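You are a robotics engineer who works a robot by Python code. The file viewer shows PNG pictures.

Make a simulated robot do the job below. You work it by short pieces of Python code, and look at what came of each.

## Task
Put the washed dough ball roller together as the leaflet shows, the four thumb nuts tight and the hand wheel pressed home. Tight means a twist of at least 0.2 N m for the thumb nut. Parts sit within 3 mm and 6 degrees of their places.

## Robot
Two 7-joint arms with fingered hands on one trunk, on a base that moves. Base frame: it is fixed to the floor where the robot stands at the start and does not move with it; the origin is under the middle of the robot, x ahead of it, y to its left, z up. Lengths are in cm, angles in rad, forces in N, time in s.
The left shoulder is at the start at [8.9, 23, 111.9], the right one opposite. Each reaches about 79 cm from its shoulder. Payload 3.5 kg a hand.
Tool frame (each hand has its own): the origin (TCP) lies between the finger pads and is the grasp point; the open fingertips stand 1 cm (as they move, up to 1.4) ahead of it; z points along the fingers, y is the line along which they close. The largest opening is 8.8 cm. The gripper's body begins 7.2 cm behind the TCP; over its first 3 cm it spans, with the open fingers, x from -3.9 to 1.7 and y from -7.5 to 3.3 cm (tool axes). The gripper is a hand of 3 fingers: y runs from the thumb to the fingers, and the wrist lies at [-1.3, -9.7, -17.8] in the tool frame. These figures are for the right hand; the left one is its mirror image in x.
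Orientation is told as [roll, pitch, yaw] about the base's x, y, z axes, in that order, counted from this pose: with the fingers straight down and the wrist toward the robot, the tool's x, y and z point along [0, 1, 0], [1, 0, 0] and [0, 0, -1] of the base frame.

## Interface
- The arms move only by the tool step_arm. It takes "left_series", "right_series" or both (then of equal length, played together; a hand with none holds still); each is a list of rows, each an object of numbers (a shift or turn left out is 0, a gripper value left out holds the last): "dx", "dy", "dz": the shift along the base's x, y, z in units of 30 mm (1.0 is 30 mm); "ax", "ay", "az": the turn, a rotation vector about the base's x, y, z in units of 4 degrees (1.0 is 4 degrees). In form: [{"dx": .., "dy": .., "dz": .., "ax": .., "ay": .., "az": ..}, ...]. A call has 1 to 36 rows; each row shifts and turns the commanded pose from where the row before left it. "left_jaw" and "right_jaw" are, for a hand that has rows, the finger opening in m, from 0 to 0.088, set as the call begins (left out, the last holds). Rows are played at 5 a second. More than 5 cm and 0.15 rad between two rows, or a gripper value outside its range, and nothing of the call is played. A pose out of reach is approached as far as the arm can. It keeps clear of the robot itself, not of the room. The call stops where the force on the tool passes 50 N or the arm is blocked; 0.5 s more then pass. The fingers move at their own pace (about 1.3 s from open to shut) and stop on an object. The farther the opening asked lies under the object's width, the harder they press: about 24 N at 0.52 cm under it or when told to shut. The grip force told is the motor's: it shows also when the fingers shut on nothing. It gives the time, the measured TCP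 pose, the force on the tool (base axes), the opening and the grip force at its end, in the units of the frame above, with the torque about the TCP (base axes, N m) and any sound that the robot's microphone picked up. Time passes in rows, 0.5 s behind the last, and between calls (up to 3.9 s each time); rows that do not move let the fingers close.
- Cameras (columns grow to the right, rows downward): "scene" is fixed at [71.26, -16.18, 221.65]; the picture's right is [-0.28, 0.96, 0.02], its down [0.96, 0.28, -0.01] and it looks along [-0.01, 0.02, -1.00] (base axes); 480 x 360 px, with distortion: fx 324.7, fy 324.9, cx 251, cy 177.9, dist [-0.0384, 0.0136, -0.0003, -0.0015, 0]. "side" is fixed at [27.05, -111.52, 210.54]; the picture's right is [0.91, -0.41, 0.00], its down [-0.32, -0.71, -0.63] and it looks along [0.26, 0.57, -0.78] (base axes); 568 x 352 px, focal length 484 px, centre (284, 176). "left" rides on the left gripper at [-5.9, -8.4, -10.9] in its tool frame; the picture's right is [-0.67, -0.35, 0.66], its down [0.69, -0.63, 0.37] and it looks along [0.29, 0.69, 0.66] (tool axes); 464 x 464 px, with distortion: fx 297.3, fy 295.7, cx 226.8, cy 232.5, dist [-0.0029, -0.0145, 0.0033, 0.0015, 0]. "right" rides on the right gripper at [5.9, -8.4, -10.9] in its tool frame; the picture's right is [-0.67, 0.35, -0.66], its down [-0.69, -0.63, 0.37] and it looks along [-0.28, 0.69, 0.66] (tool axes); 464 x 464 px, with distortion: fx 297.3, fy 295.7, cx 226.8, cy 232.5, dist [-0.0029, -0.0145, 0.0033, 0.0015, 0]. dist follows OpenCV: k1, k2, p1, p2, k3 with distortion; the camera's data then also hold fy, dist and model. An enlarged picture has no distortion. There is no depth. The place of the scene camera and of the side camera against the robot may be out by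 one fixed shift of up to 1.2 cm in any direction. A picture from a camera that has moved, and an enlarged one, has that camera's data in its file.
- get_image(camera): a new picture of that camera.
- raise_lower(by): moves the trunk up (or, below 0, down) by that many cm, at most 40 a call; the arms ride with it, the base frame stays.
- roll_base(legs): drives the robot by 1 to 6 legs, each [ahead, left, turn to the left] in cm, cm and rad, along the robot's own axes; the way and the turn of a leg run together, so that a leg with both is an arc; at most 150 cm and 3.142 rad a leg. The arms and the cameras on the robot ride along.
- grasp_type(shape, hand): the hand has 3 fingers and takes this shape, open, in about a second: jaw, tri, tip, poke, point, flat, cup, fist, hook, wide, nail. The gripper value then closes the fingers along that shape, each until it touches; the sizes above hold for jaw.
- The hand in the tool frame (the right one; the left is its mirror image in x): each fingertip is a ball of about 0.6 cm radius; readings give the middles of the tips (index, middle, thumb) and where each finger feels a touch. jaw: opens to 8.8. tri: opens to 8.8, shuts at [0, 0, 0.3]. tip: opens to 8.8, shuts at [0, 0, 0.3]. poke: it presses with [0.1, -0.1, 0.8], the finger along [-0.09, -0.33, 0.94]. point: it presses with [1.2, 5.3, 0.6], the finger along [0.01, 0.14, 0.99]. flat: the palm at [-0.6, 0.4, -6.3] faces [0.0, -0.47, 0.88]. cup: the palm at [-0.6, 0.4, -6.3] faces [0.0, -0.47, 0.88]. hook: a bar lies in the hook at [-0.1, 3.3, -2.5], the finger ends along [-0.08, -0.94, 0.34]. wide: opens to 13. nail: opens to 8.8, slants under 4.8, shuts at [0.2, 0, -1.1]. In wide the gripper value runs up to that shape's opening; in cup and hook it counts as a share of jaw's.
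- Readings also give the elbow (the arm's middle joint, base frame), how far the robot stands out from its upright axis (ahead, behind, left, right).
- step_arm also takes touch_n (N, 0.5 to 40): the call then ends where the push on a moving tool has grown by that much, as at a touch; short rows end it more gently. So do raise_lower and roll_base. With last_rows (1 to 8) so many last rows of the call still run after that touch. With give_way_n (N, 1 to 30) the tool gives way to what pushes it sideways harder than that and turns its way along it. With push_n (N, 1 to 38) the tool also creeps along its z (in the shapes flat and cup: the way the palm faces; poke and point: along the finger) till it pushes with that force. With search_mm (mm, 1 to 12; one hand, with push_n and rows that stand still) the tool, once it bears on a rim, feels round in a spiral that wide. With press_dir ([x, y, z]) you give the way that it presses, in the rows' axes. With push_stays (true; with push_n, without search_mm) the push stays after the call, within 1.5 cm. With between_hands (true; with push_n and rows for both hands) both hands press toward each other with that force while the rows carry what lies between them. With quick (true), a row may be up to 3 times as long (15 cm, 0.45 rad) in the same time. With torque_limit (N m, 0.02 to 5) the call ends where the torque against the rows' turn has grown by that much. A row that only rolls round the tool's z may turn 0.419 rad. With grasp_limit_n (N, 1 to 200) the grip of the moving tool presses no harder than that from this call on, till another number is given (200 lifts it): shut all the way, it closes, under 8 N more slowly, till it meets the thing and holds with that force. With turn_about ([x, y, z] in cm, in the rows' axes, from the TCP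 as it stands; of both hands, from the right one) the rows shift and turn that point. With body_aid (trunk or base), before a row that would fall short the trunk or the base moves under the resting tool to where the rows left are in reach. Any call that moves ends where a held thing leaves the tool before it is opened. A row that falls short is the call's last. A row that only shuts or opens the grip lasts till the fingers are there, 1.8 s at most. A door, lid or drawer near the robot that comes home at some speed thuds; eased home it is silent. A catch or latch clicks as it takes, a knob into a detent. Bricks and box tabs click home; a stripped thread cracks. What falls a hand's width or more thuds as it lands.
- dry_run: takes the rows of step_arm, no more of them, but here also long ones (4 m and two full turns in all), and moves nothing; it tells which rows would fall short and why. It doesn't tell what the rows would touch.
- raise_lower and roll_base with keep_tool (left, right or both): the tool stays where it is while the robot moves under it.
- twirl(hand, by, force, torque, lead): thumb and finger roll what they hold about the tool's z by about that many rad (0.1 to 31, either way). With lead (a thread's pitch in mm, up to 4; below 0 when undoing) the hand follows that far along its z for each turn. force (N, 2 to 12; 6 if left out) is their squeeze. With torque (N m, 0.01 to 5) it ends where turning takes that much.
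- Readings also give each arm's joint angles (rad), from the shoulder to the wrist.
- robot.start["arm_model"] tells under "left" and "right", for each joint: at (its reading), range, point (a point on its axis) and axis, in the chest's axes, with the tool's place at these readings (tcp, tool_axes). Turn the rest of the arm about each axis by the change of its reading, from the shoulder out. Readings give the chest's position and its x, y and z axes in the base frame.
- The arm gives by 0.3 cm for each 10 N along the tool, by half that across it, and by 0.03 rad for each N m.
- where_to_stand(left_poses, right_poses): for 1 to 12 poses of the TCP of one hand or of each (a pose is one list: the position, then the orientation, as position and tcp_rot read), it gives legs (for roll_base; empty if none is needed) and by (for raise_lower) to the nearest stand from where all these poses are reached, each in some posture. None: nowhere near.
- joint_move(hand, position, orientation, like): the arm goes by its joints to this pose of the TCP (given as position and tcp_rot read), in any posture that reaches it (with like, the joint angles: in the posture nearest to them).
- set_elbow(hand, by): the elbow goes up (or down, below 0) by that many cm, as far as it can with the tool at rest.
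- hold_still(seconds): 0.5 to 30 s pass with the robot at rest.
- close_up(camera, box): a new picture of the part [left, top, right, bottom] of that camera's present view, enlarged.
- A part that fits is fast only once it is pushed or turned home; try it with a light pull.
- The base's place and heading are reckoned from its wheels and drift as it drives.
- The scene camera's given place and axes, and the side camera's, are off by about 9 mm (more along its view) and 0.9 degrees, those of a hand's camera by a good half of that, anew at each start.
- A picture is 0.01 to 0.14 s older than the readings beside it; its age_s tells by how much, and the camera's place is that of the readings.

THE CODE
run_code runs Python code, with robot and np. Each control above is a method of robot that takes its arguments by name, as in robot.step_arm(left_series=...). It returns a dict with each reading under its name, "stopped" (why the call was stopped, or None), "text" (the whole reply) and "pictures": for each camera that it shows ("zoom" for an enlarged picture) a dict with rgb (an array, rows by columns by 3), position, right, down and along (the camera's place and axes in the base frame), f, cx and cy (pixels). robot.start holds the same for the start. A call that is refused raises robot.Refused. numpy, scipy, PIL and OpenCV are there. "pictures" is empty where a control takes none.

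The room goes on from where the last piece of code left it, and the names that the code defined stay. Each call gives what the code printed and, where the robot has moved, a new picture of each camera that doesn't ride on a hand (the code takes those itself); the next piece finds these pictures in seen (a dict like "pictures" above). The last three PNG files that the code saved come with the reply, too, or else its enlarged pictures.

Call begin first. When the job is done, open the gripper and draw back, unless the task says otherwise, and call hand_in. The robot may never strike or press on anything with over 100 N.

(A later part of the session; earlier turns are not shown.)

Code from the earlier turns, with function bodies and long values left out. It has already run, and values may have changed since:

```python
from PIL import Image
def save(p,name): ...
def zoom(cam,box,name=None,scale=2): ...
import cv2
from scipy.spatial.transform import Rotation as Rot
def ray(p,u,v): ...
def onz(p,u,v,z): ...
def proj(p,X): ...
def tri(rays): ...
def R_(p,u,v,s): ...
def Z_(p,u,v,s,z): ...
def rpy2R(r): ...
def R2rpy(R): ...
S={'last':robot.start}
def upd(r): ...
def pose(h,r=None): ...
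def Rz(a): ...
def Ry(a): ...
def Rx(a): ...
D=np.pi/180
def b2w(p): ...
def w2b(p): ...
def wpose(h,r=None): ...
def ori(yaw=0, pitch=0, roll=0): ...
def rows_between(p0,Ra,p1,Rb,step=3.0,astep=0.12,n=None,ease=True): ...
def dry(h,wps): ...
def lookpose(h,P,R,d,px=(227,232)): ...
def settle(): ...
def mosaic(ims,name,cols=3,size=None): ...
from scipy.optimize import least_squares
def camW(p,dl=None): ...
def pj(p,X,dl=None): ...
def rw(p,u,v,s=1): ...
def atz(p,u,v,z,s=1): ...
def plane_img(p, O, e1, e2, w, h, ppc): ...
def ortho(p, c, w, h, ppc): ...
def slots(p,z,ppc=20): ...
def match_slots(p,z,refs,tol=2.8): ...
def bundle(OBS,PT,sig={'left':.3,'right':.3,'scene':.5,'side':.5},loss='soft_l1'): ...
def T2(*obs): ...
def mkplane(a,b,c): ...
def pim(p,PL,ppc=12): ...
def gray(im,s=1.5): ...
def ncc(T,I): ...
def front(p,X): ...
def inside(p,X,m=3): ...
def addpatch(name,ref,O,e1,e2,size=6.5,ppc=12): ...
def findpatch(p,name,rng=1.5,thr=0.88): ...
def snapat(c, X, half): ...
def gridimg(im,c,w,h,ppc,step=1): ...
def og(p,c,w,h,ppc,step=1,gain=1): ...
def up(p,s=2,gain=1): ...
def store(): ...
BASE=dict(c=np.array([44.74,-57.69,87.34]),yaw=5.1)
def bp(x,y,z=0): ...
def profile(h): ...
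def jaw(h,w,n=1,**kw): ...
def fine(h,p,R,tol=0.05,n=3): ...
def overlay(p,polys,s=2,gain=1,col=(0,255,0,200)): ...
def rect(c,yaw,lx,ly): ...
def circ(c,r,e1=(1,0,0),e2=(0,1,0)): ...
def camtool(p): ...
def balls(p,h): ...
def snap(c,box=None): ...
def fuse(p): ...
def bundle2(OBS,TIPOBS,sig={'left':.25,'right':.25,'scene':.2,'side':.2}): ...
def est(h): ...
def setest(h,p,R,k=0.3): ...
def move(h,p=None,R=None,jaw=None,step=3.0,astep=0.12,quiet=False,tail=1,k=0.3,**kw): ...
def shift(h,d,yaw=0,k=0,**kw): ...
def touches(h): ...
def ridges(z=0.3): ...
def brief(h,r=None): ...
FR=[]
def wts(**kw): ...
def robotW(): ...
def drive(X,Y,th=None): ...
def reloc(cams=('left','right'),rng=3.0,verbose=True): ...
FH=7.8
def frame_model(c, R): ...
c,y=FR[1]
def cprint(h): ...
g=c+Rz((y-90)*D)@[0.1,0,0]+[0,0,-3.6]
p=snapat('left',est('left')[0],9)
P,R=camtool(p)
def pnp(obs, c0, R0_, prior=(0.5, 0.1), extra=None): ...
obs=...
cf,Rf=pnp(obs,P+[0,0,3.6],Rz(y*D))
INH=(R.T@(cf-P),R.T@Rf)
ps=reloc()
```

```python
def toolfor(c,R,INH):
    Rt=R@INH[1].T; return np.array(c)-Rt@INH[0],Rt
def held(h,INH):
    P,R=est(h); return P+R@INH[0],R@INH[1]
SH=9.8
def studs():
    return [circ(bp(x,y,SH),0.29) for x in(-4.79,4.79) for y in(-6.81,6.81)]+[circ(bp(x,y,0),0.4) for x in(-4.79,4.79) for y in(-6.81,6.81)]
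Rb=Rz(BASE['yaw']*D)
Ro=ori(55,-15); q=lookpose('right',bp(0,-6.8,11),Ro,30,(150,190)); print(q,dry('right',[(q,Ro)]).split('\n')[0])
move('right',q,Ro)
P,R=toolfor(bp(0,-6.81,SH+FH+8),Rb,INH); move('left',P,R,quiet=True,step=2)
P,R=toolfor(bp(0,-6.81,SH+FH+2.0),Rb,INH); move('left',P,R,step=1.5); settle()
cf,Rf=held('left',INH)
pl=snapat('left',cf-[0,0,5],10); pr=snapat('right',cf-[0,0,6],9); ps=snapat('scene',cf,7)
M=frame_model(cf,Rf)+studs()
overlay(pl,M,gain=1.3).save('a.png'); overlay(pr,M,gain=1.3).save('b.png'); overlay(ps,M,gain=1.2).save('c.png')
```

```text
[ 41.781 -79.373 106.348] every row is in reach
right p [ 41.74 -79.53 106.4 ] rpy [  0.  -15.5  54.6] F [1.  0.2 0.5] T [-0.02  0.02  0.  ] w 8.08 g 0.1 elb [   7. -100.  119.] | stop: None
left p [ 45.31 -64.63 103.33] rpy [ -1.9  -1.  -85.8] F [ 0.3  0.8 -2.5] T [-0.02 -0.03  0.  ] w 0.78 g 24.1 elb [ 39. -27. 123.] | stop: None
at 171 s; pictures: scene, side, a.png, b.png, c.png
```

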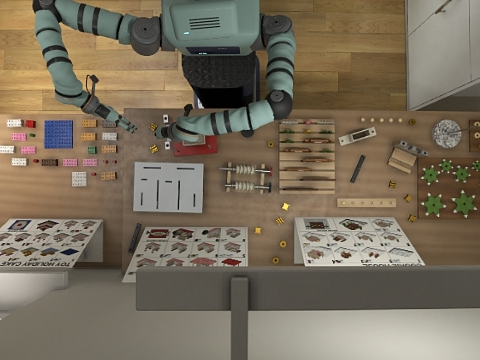

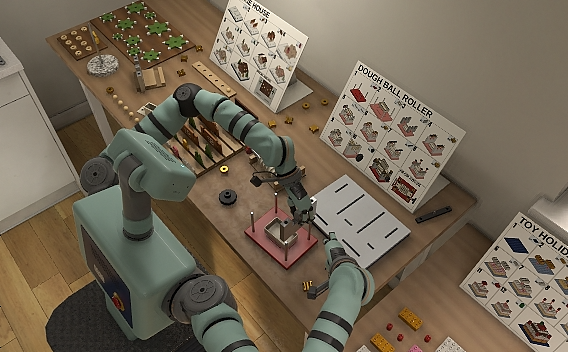

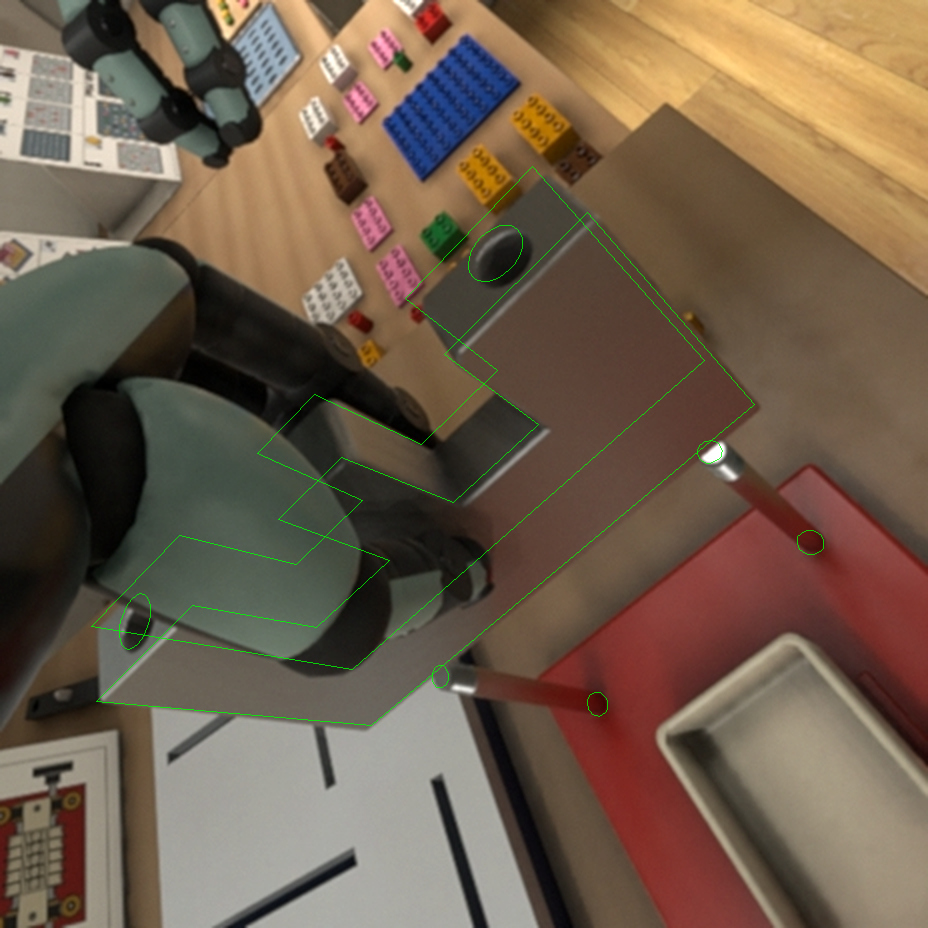

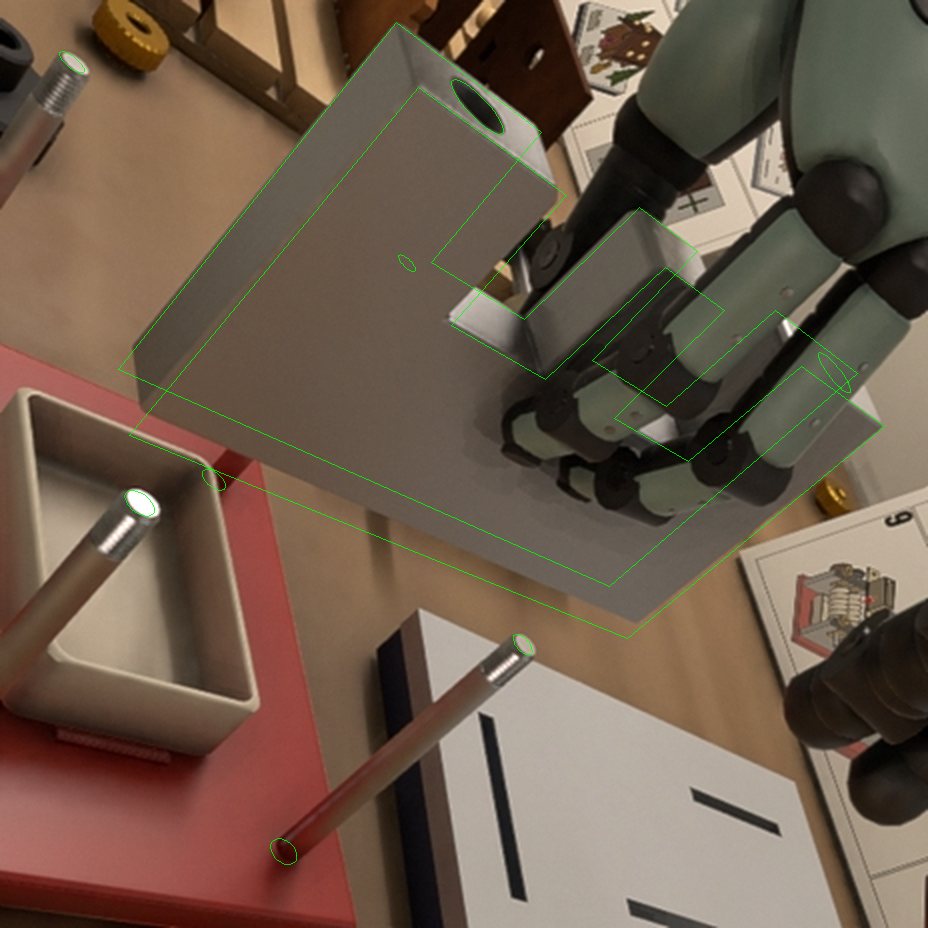

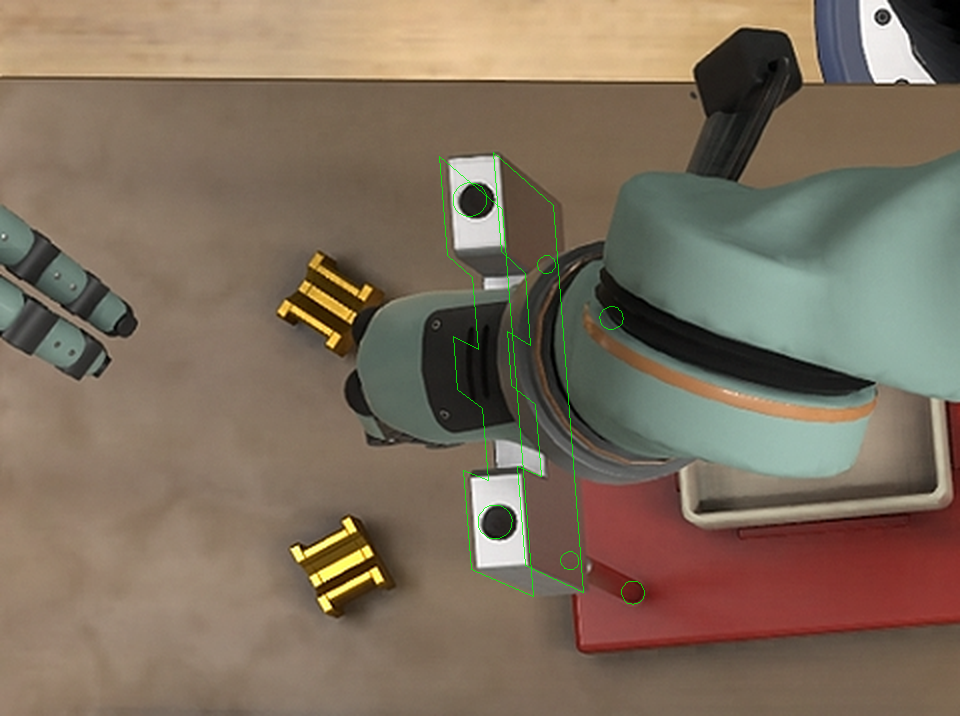

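```python
def fitpose(obsf,c0,R0_,par0=(),prior=(0.5,0.1)):
    par0=np.array(par0,float)
    def res(x):
        R=Rot.from_rotvec(x[3:6]).as_matrix()@R0_
        return np.concatenate([(pj(p,c0+x[:3]+R@np.array(m,float))-((np.array(uv)+.5)/s-.5))/(0.5 if p['cam'] in('scene','side') else 1.5) for p,m,uv,s in obsf(*x[6:])]+[x[:3]/prior[0],x[3:6]/prior[1],(x[6:]-par0)/0.5])
    s=least_squares(res,np.concatenate([np.zeros(6),par0])); x=s.x
    print('shift',x[:3],'rot deg',x[3:6]/D,'par',x[6:],'res',np.round(res(x)[:-6-len(par0)],1))
    return c0+x[:3],Rot.from_rotvec(x[3:6]).as_matrix()@R0_
def ob(L,t,H,SDp):
    return [(pr,m,uv,2) for m,uv in [((-L,t,0),(397,22)),((-L,-t,0),(420,87)),((-4.8,0,0),(478,106)),((-L,t,-H),(133,348)),((-L,-t,-H),(141,415)),((L,-t,-H),(637,624)),((L,-t,0),(880,425)),((-3.1,-t,-SDp),(447,319))]]+\
     [(pl,m,uv,2) for m,uv in [((-4.8,0,0),(503,257)),((-L,t,0),(594,218)),((-L,-t,0),(541,174)),((-L,t,-H),(759,406)),((L,t,-H),(368,730)),((L,t,0),(99,702)),((-3.1,t,-SDp),(550,432)),((-.9,t,-SDp),(467,506))]]+\
     [(ps,(-4.8,0,0),(476,201),2),(ps,(4.8,0,0),(498,522),2)]
c2,R2=fitpose(ob,cf,Rf,(6.15,.78,7.7,3.0)); print(c2,bp(0,-6.81,0))
```

```text
shift [-0.01   0.111 -0.047] rot deg [ 0.667  0.083 -0.376] par [6.108 0.796 7.41  3.073] res [-0.5 -0.6 -1.4 -0.5 -1.3 -0.7 -0.8 -0.3 -0.3 -0.6 -1.   0.1 -0.2 -0.
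 -1.   1.3 -0.8  0.8 -0.8  0.9 -1.3  0.2 -1.3  0.5 -0.8 -0.1  0.3  0.5
 -1.5  0.2 -2.2  1.2 -0.8 -1.3  0.2 -0. ]
[ 45.347 -64.467 106.872] [ 45.405 -64.573  87.31 ]
at 171 s; pictures: none, as the robot has not moved
```

```python
FH=7.41
def inhand(h,c,R):
    P,Q=est(h); return Q.T@(c-P),Q.T@R
INH=inhand('left',c2,R2)
P,R=toolfor(bp(0,-6.81,SH+FH+0.5),Rb,INH); move('left',P,R,step=1,k=0); settle(); brief('left')
shift('left',[0,0,-2.0],step=0.2,touch_n=3); settle(); brief('left')
cf,Rf=held('left',INH); print(cf[2]-FH-87.31-SH)
pr=snapat('right',cf-[0,0,6],9); overlay(pr,frame_model(cf,Rf)+studs(),gain=1.3).save('b.png')
```

```text
left p [ 45.63 -64.87 101.44] rpy [ -1.7  -1.7 -85.3] F [ 0.3  0.3 -3.6] T [-0.01 -0.02  0.03] w 0.78 g 23.9 elb [ 39. -27. 122.] | stop: None
left p [ 45.66 -64.85 101.44] rpy [ -1.7  -1.6 -85.3] F [-0.   0.2 -3.1] T [-0.02 -0.04 -0.02] w 0.78 g 24.4 elb [ 39. -27. 122.] | stop: None
left p [ 45.54 -64.91 100.97] rpy [ -1.7  -1.6 -85.3] F [-0.5  0.3 -2.5] T [-0.03  0.03 -0.01] w 0.81 g 23.8 elb [ 39. -27. 122.] | stop: stopped in row 4 (left hand): the force on the tool changed by as much as was asked
left p [ 45.53 -64.91 101.  ] rpy [ -1.7  -1.6 -85.3] F [-0.1 -0.3 -3.1] T [-0.02  0.02 -0.02] w 0.81 g 24.9 elb [ 39. -27. 122.] | stop: None
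0.04011829919717158
at 174 s; pictures: scene, side, b.png
```

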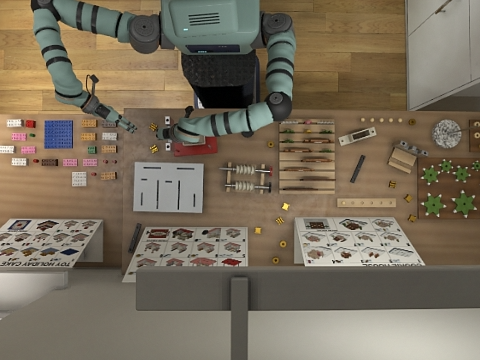

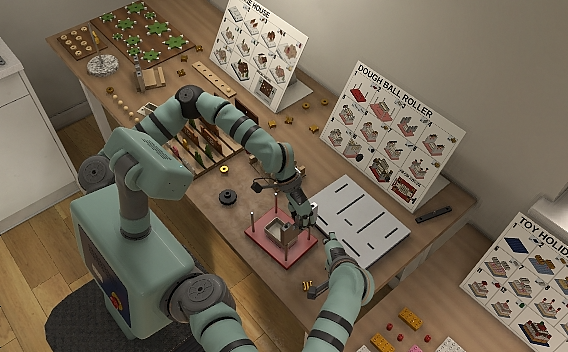

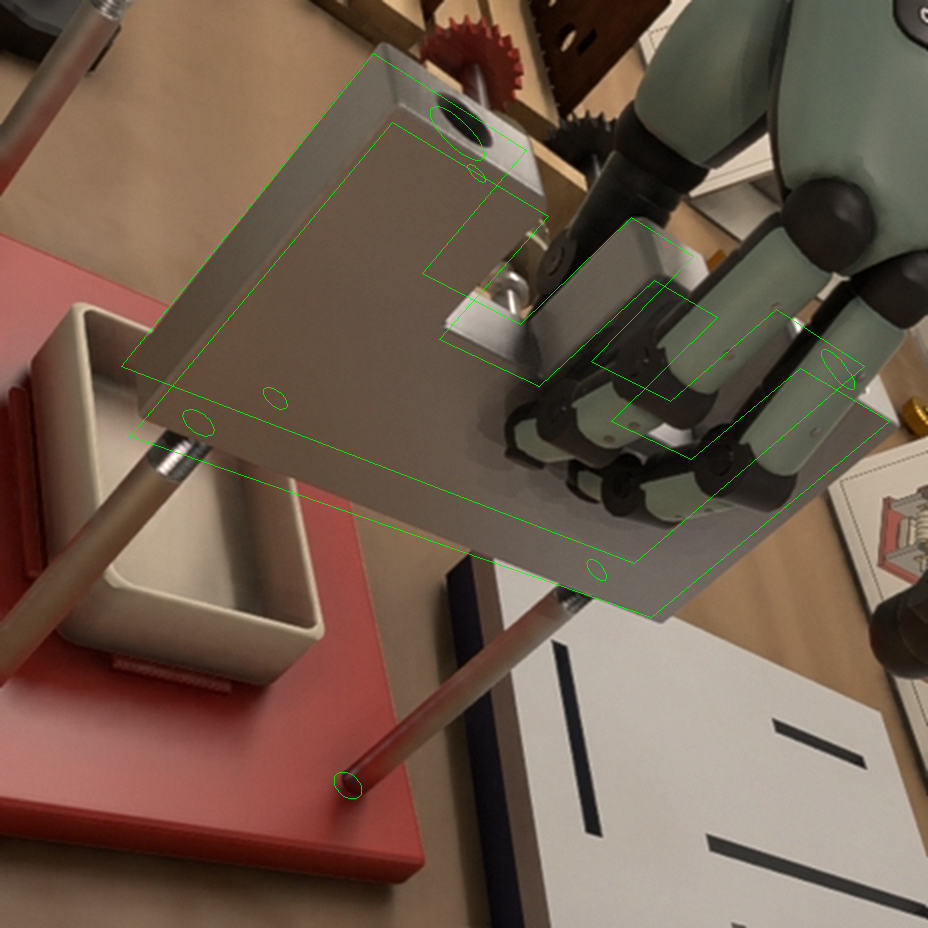

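```python
pl=snapat('left',cf-[0,0,5],10); ps=snapat('scene',cf,7); pd=snapat('side',cf-[0,0,5],7)
M=frame_model(cf,Rf)+studs()
overlay(pl,M,gain=1.3).save('a.png'); overlay(pd,M,gain=1.3).save('b.png'); overlay(ps,M,gain=1.2).save('c.png')
```

```text
at 174 s; pictures: a.png, b.png, c.png
```

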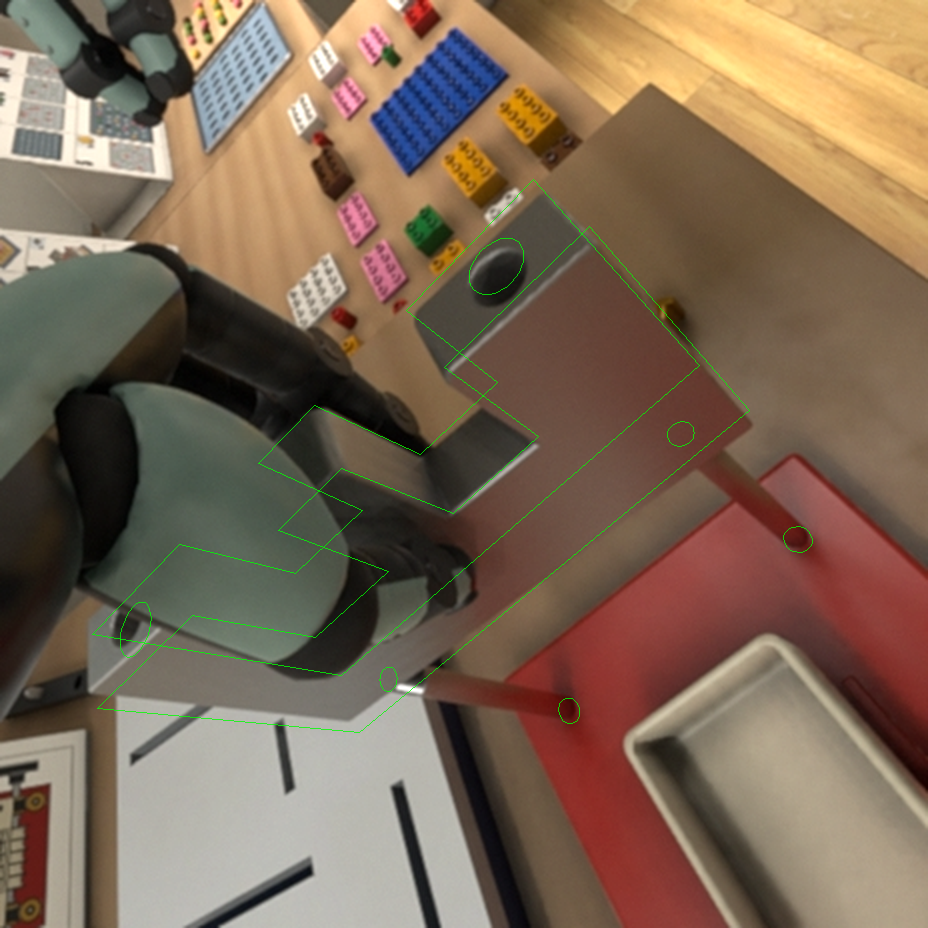

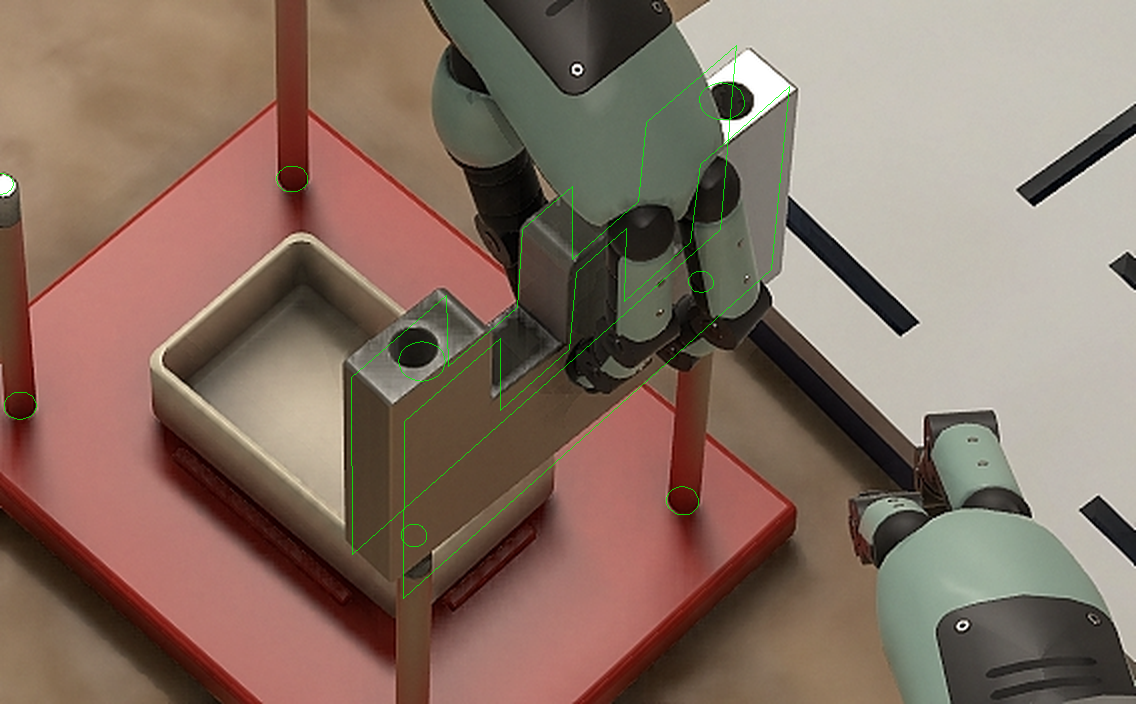

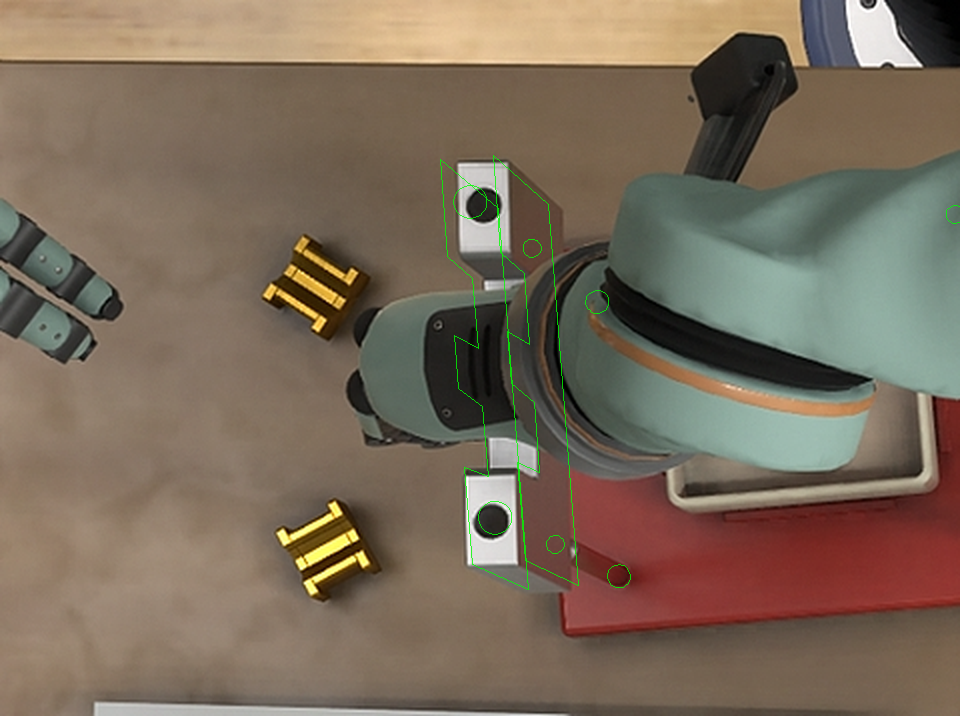

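```python
cprint('left')
shift('left',[0,0,0.4],step=0.2); settle(); cprint('left')
def darkblob(p,c,rad=0.5,ppc=50,e1=(0,-1,0),e2=(-1,0,0),win=2.4,frac=0.5):
    im,X=plane_img(p,c,e1,e2,win,win,ppc); g=gray(im,1.5)
    r=int(rad*ppc); n=int(r*1.45); yy,xx=np.mgrid[-n:n+1,-n:n+1]; rr=np.hypot(xx,yy)
    T=np.clip(rr-r+.5,0,1).astype(np.float32); mask=(rr<=n).astype(np.float32)
    K=(T-(T*mask).sum()/mask.sum())*mask
    resp=cv2.filter2D(np.log(g+8),-1,K); resp[:n]=resp[-n:]=resp[:,:n]=resp[:,-n:]=-1e9
    y,x=np.unravel_index(np.argmax(resp),resp.shape); m=resp
    dx=0.5*(m[y,x-1]-m[y,x+1])/(m[y,x-1]-2*m[y,x]+m[y,x+1]); dy=0.5*(m[y-1,x]-m[y+1,x])/(m[y-1,x]-2*m[y,x]+m[y+1,x])
    return X[y,x]+dx/ppc*np.array(e1)+dy/ppc*np.array(e2)
def holes(c,R,half=4.8,rad=.5):
    ps=snapat('scene',c,7); pd=snapat('side',c,7); out=[]
    for s in(-1,1):
        h=c+R@[s*half,0,0]
        a=darkblob(ps,h,rad); b=darkblob(pd,h,rad)
        X,e=T2((ps,*pj(ps,a)),(pd,*pj(pd,b))); out.append(X); print('hole in base',Rb.T@(X-BASE['c']),'err',round(e[0],3))
    return out,ps,pd
cf,Rf=held('left',INH)
H,ps,pd=holes(cf,Rf)
pl=snapat('left',cf-[0,0,5],10); pr=snapat('right',cf-[0,0,6],9)
e=(H[1]-H[0])/np.linalg.norm(H[1]-H[0]); n=np.cross([0,0,1],e); n/=np.linalg.norm(n); R2=np.array([e,n,np.cross(e,n)]).T; c2=(H[0]+H[1])/2
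M=frame_model(c2,R2)+studs()
overlay(pl,M,gain=1.3).save('a.png'); overlay(pr,M,gain=1.3).save('b.png'); mosaic([overlay(ps,M,1.4),overlay(pd,M,1.4)],'c.png')
```

```text
left touch [[-0.5, 0.63, 0.27], [1.07, 0.6, 0.3], [0.13, -0.95, 0.2]] tips [[-0.46, 0.8, 0.28], [1.17, 0.96, 0.27], [0.2, -1.33, 0.19]]
left p [ 45.63 -64.7  101.41] rpy [ -1.5  -1.6 -85.3] F [ 0.3  0.3 -3.4] T [ 0.   -0.02 -0.01] w 0.89 g 24.8 elb [ 39. -26. 122.] | stop: None
left touch [[-0.5, 0.57, 0.31], [1.02, 0.69, 0.27], [0.17, -0.98, 0.15]] tips [[-0.46, 0.8, 0.28], [1.01, 0.95, 0.25], [0.2, -1.33, 0.19]]
hole in base [-4.721 -6.508 17.625] err 0.015
hole in base [ 4.867 -7.189 17.769] err 0.023
at 176 s; pictures: scene, side, a.png, b.png, c.png
```

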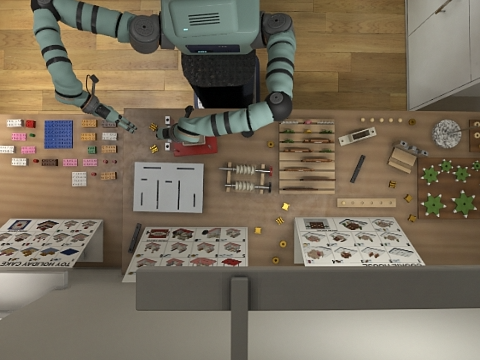

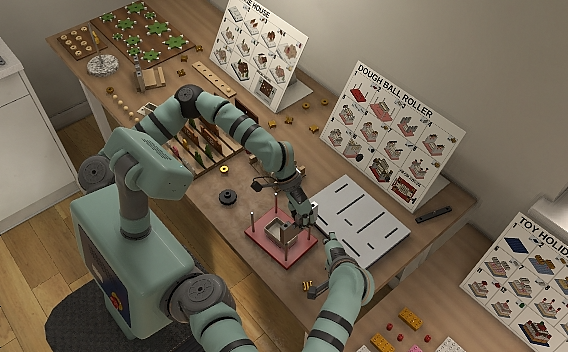

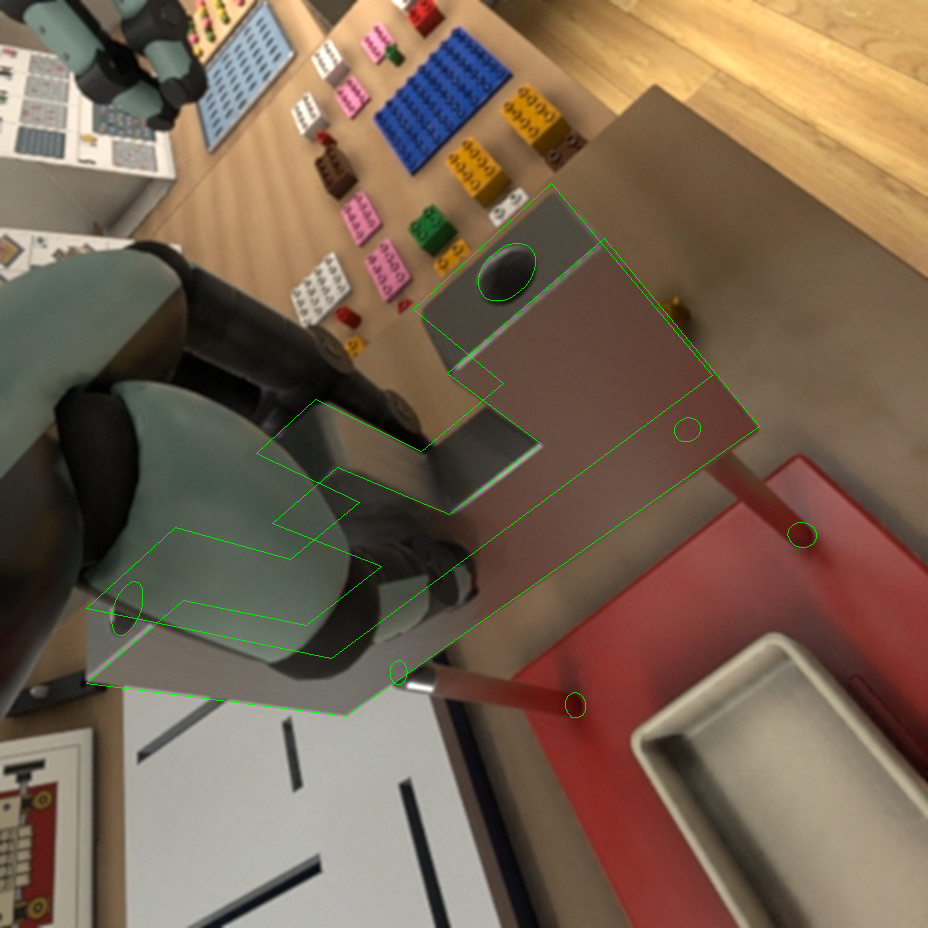

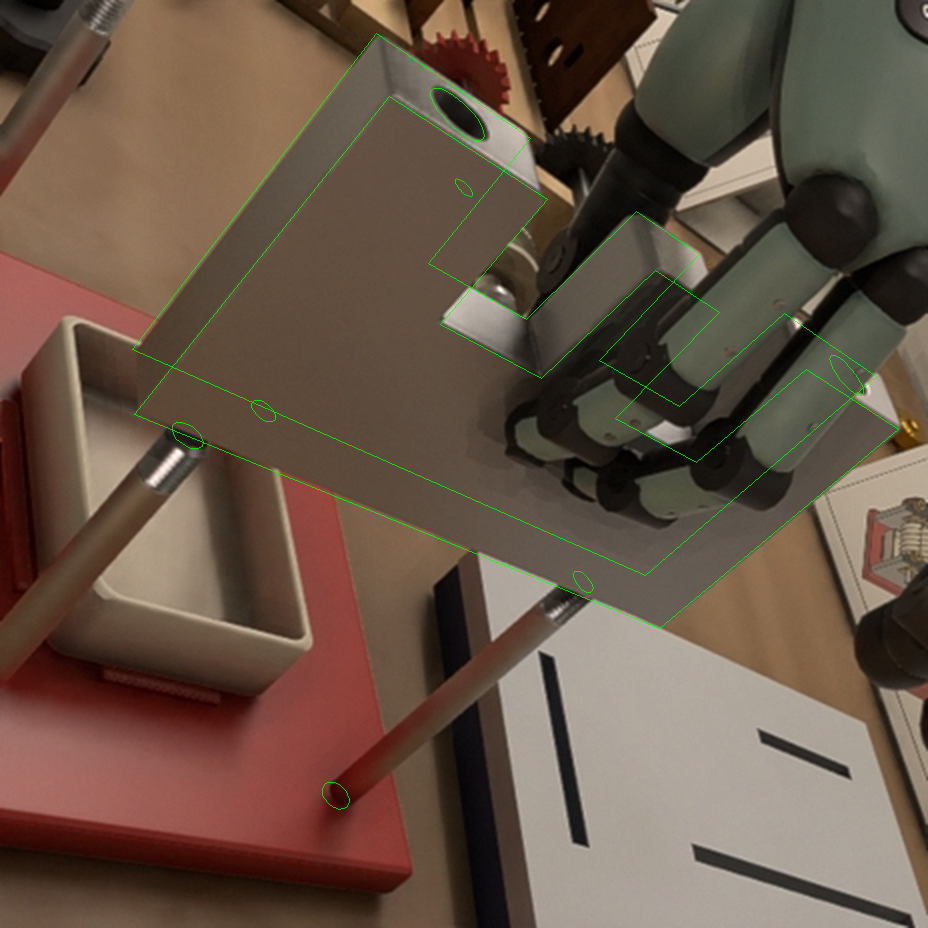

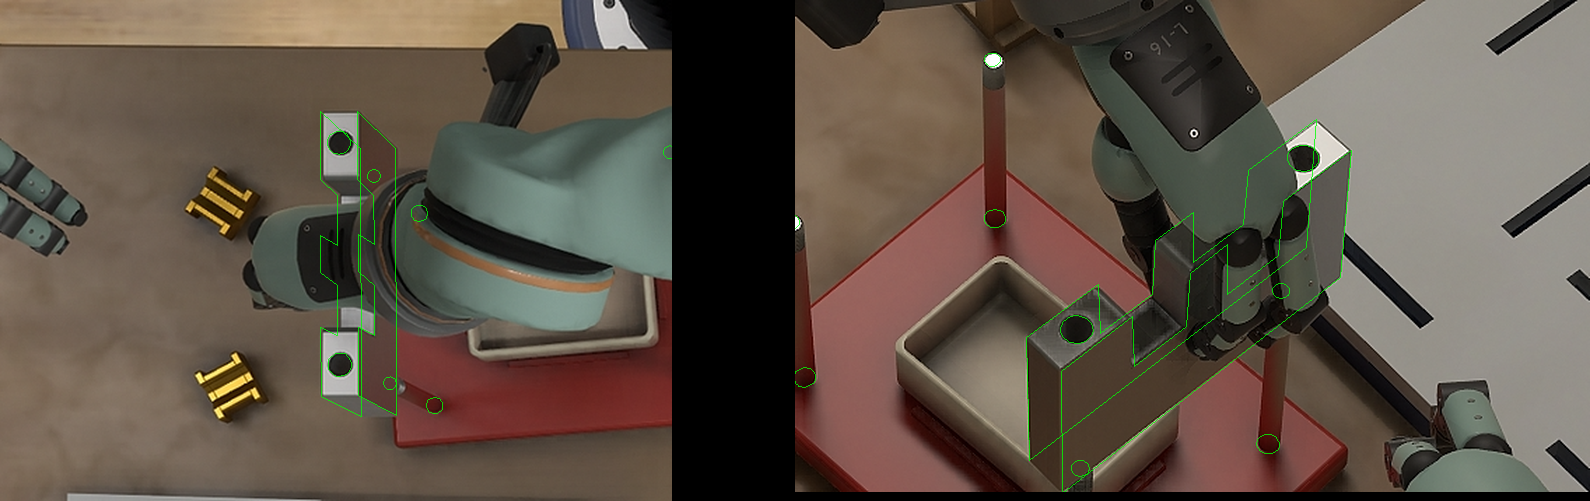

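```python
def framepose(c,R):
    H,ps,pd=holes(c,R)
    e=(H[1]-H[0])/np.linalg.norm(H[1]-H[0]); n=np.cross([0,0,1],e); n/=np.linalg.norm(n)
    return (H[0]+H[1])/2,np.array([e,n,np.cross(e,n)]).T
def blank(): Image.new('RGB',(8,8)).save('a.png')
for i in range(4):
    upd(robot.hold_still(seconds=1.0)); c2,R2=framepose(c2,R2); print(S['last']['left_fingertips'],S['last']['left_gripper_force'])
blank()
```

```text
hole in base [-4.74  -6.52  17.584] err 0.006
hole in base [ 4.853 -7.123 17.754] err 0.023
[[-0.46, 0.8, 0.28], [0.94, 0.96, 0.31], [0.08, -1.28, 0.23]] 24.1
hole in base [-4.739 -6.517 17.576] err 0.004
hole in base [ 4.858 -7.118 17.741] err 0.019
[[-0.46, 0.8, 0.28], [0.94, 0.96, 0.31], [0.08, -1.28, 0.23]] 24.3
hole in base [-4.83  -6.443 17.618] err 0.004
hole in base [ 4.767 -7.105 17.688] err 0.024
[[-0.82, 0.77, 0.29], [0.94, 0.96, 0.31], [-0.06, -1.23, 0.22]] 23.1
hole in base [-4.825 -6.617 17.528] err 0.028
hole in base [ 4.775 -6.965 17.8  ] err 0.002
[[-0.47, 0.87, 0.33], [0.9, 0.85, 0.29], [-0.11, -1.25, 0.19]] 23.9
at 180 s; pictures: scene, side, a.png
```

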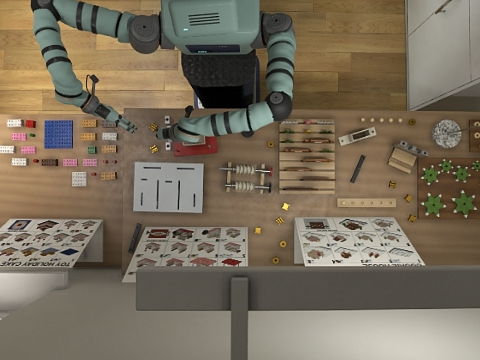

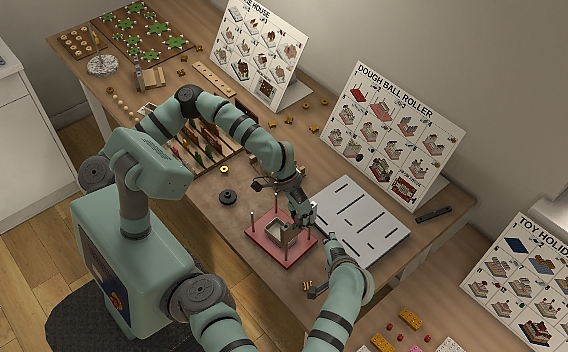

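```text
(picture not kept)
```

```python
upd(robot.step_arm(left_series=[{'dx':0}]*3,grasp_limit_n=13)); brief('left')
for i in range(4):
    upd(robot.hold_still(seconds=1.0)); c2,R2=framepose(c2,R2); print(S['last']['left_fingertips'],S['last']['left_gripper_force'])
blank()
```

```text
left p [ 45.62 -64.71 101.41] rpy [ -1.7  -1.6 -85.3] F [-0.  -0.2 -3.3] T [-0.    0.03 -0.03] w 1.01 g 13.3 elb [ 39. -26. 122.] | stop: None
hole in base [-4.804 -6.95  17.601] err 0.006
hole in base [ 4.811 -6.726 17.658] err 0.033
[[-0.45, 0.89, 0.31], [0.89, 0.97, 0.39], [-0.08, -1.45, 0.16]] 12.8
hole in base [-4.808 -6.951 17.602] err 0.008
hole in base [ 4.807 -6.729 17.655] err 0.034
[[-0.45, 0.89, 0.31], [0.89, 0.97, 0.39], [-0.08, -1.45, 0.16]] 13.1
hole in base [-4.808 -6.95  17.603] err 0.007
hole in base [ 4.805 -6.728 17.653] err 0.033
[[-0.45, 0.89, 0.31], [0.89, 0.97, 0.39], [-0.08, -1.45, 0.16]] 12.3
hole in base [-4.756 -6.803 17.62 ] err 0.008
hole in base [ 4.857 -6.967 17.637] err 0.028
[[-0.45, 0.89, 0.31], [0.84, 1.01, 0.42], [-0.03, -1.36, 0.22]] 13.3
at 185 s; pictures: scene, side, a.png
```

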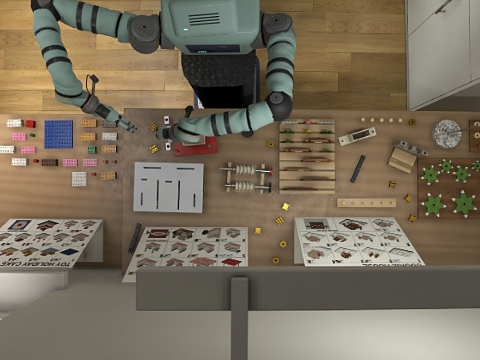

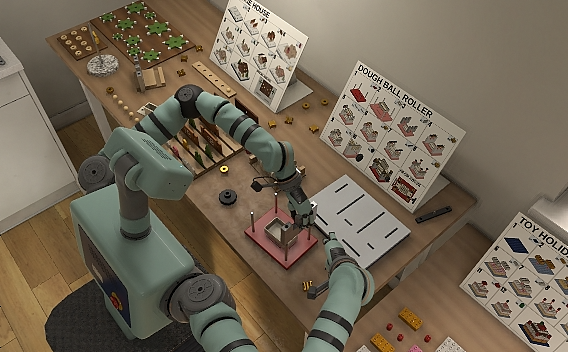

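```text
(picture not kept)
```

```python
def align_insert(h,y0,c,R,tries=5,pf=None,H=FH,gap=0.35,depth=1.2):
    pf=pf or framepose
    for i in range(tries):
        c,R=pf(c,R)
        bot=c-R[:,2]*H; err=Rb.T@(bot-bp(0,y0,SH+gap)); dyaw=np.degrees(np.arctan2(*(Rb.T@R[:,0])[[1,0]]))
        print('err',err,'yaw',round(dyaw,2))
        if np.linalg.norm(err[:2])+abs(dyaw)*D*4.8>0.14:
            I=inhand(h,c,R); P,Q=toolfor(bp(0,y0,SH+gap+H),Rb,I); move(h,P,Q,step=.5,k=0,quiet=True); c,R=bp(0,y0,SH+gap+H),Rb
            if i<tries-1 and np.linalg.norm(err[:2])+abs(dyaw)*D*4.8>0.3: continue
        z0=est(h)[0][2]
        r=shift(h,[0,0,-(c[2]-H-BASE['c'][2]-SH)-depth],step=0.25,touch_n=3.5,tail=0)
        c=c+[0,0,est(h)[0][2]-z0]
        if not r['stopped'] or c[2]-H-BASE['c'][2]-SH<-0.5: return True,c,R
        shift(h,[0,0,gap+.1],step=.3,quiet=True); c=c+[0,0,gap+.1]
    return False,c,R
ok,c2,R2=align_insert('left',-6.81,c2,R2); print(ok)
c2,R2=framepose(c2,R2)
pr=snapat('right',c2-[0,0,6],9); overlay(pr,frame_model(c2,R2)+studs(),1.5,gain=1.3).save('b.png')
```

```text
hole in base [-4.753 -6.805 17.621] err 0.003
hole in base [ 4.859 -6.971 17.636] err 0.027
err [ 0.065 -0.078  0.068] yaw -0.99
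left p [ 45.43 -64.77  99.93] rpy [ -1.7  -1.5 -84.4] F [-0.3 -0.9 -1.6] T [-0.03  0.03  0.04] w 1.01 g 13.1 elb [ 39. -27. 122.] | stop: None
True
hole in base [-4.865 -6.91  16.046] err 0.003
hole in base [ 4.756 -6.915 16.055] err 0.023
at 187 s; pictures: scene, side, b.png
```

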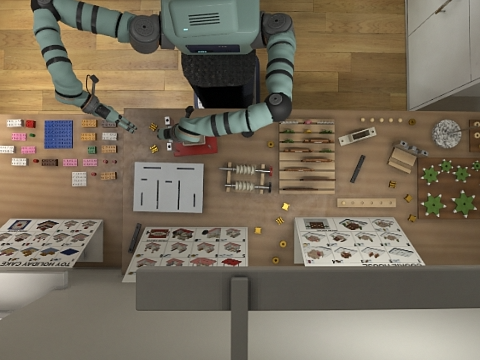

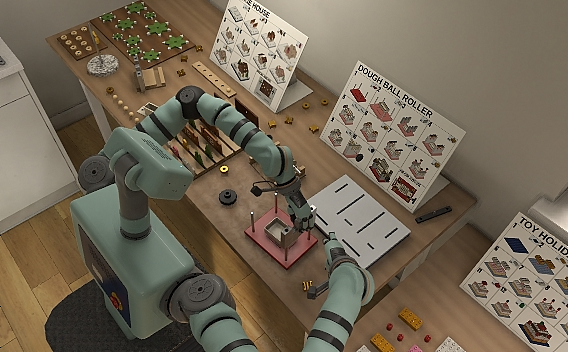

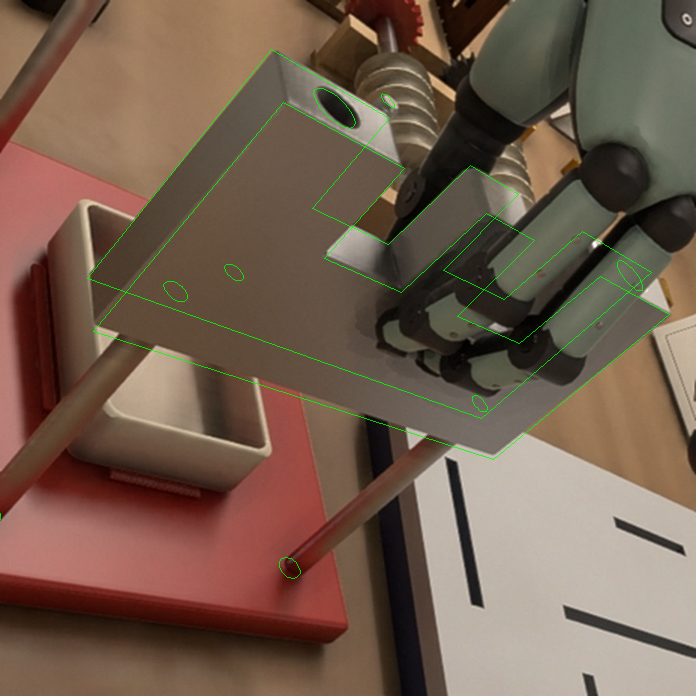

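```python
shift('left',[0.03,0.08,-4],step=0.4,touch_n=7,tail=2)
if not S['last']['stopped']: shift('left',[0,0,-3.9],step=0.4,touch_n=7,tail=2)
if not S['last']['stopped']: shift('left',[0,0,-1.1],step=0.12,touch_n=6,tail=0)
settle(); brief('left')
cf=bp(0,-6.81,FH)
pr=snapat('right',cf-[0,0,3],9); overlay(pr,frame_model(cf,Rb)+studs(),2,gain=1.3).save('b.png')
```

```text
left p [ 45.58 -64.68  95.87] rpy [ -1.7  -1.5 -84.4] F [-0.1 -1.9 -2.4] T [ 0.    0.01 -0.02] w 1.13 g 13.2 elb [ 40. -27. 120.] | stop: None
left p [ 45.59 -64.77  91.94] rpy [ -1.7  -1.5 -84.4] F [ 0.4 -2.7 -2.4] T [-0.01  0.02 -0.03] w 1.14 g 13.2 elb [ 40. -27. 118.] | stop: None
left p [ 45.56 -64.68  91.28] rpy [ -1.7  -1.5 -84.4] F [-0.1 -0.3 -0.3] T [ 0.01  0.01 -0.04] w 0.97 g 13.1 elb [ 40. -27. 117.] | stop: stopped in row 8 (left hand): the force on the tool changed by as much as was asked
left p [ 45.56 -64.68  91.28] rpy [ -1.7  -1.5 -84.4] F [ 0.3 -0.2 -0.5] T [-0.03 -0.02 -0.01] w 0.97 g 12.8 elb [ 40. -27. 117.] | stop: None
at 195 s; pictures: scene, side, b.png
```

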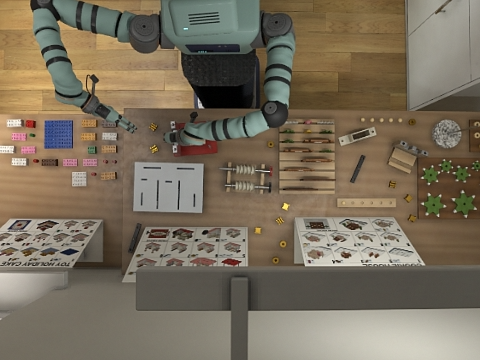

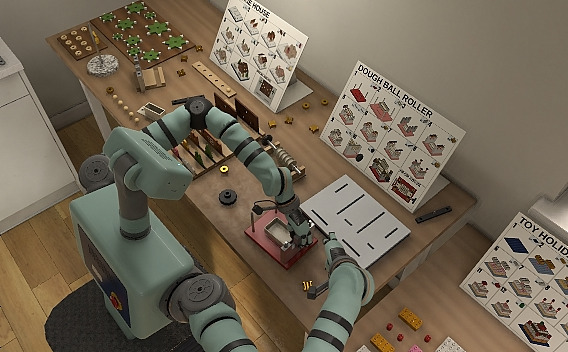

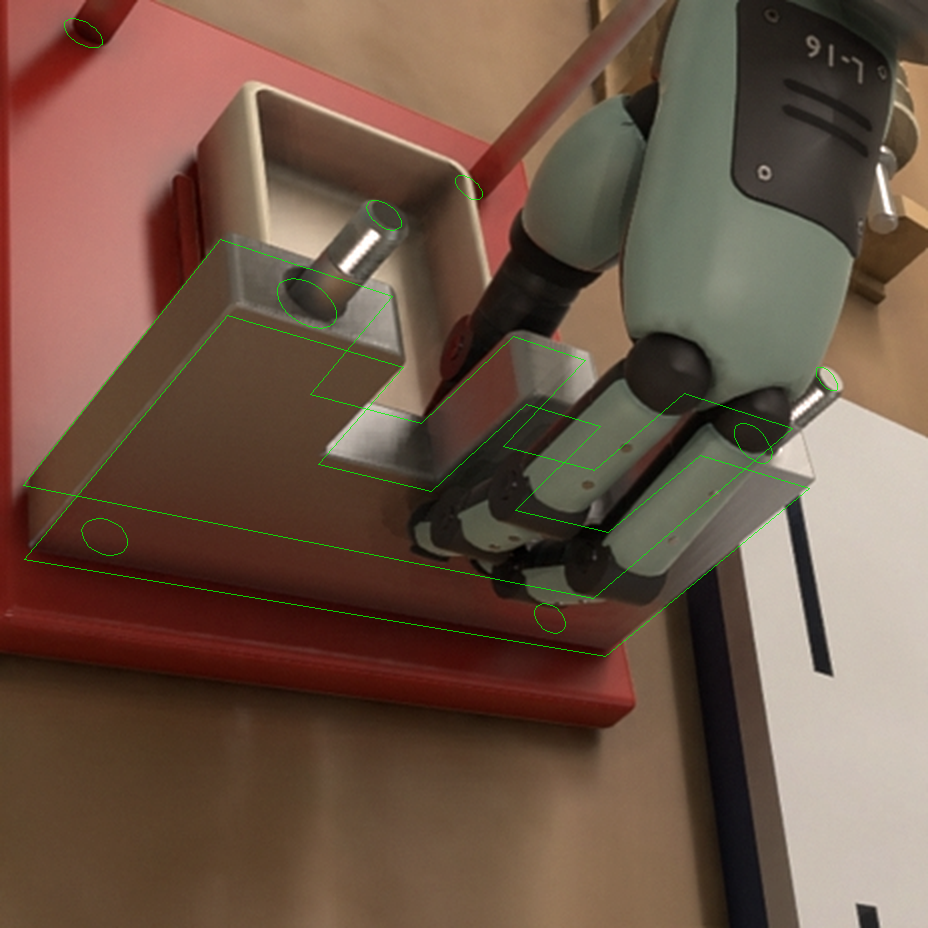

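```python
jaw('left',3.0); shift('left',[0,0,14],step=1.5,touch_n=5)
move('left',[44,-40,116],ori(-20),quiet=True); move('left',[42,-28,116],ori(0),quiet=True)
cf=bp(0,-6.81,FH); ps=snapat('scene',cf,7); pd=snapat('side',cf-[0,0,3],7); M=frame_model(cf,Rb)+studs()
mosaic([overlay(ps,M,1.6),overlay(pd,M,1.6)],'c.png')
move('right',[38,-78,116],ori(10),quiet=True)
drive(4,-12); reloc()
c,y=FR[0]
move('left',c+[0,0,12],ori(y-90),jaw=3.2,quiet=True); move('left',c+[0,0,3],ori(y-90)); settle()
p=snapat('left',c-[0,0,2],10)
overlay(p,frame_model(c,Rz(y*D)),1.6,gain=1.3).save('a.png')
```

```text
left p [ 45.56 -64.61 105.35] rpy [ -1.7  -1.5 -84.4] F [ 0.2 -0.3  0.4] T [-0.    0.03  0.01] w 2.97 g 0.1 elb [ 39. -26. 124.] | stop: None
robot [  4.871 -11.196   0.014]
reloc [-0.456 -0.534  0.005] [('l', 'B00'), ('l', 'B10'), ('l', 'B11'), ('l', 'B12'), ('l', 'B20'), ('l', 'B21'), ('l', 'B22'), ('l', 'B31'), ('l', 'B32'), ('r', 'A00'), ('r', 'A01'), ('r', 'A02'), ('r', 'B32'), ('r', 'P1'), ('r', 'P4')] rms 0.21 robot [  4.42  -11.913   0.019]
left p [49.02 30.81 97.04] rpy [ -0.1   0.1 -23.3] F [0.3 0.3 0.1] T [ 0.04 -0.01 -0.03] w 3.06 g 0.1 elb [ 12.  41. 118.] | stop: None
at 217 s; pictures: scene, side, c.png, a.png
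```

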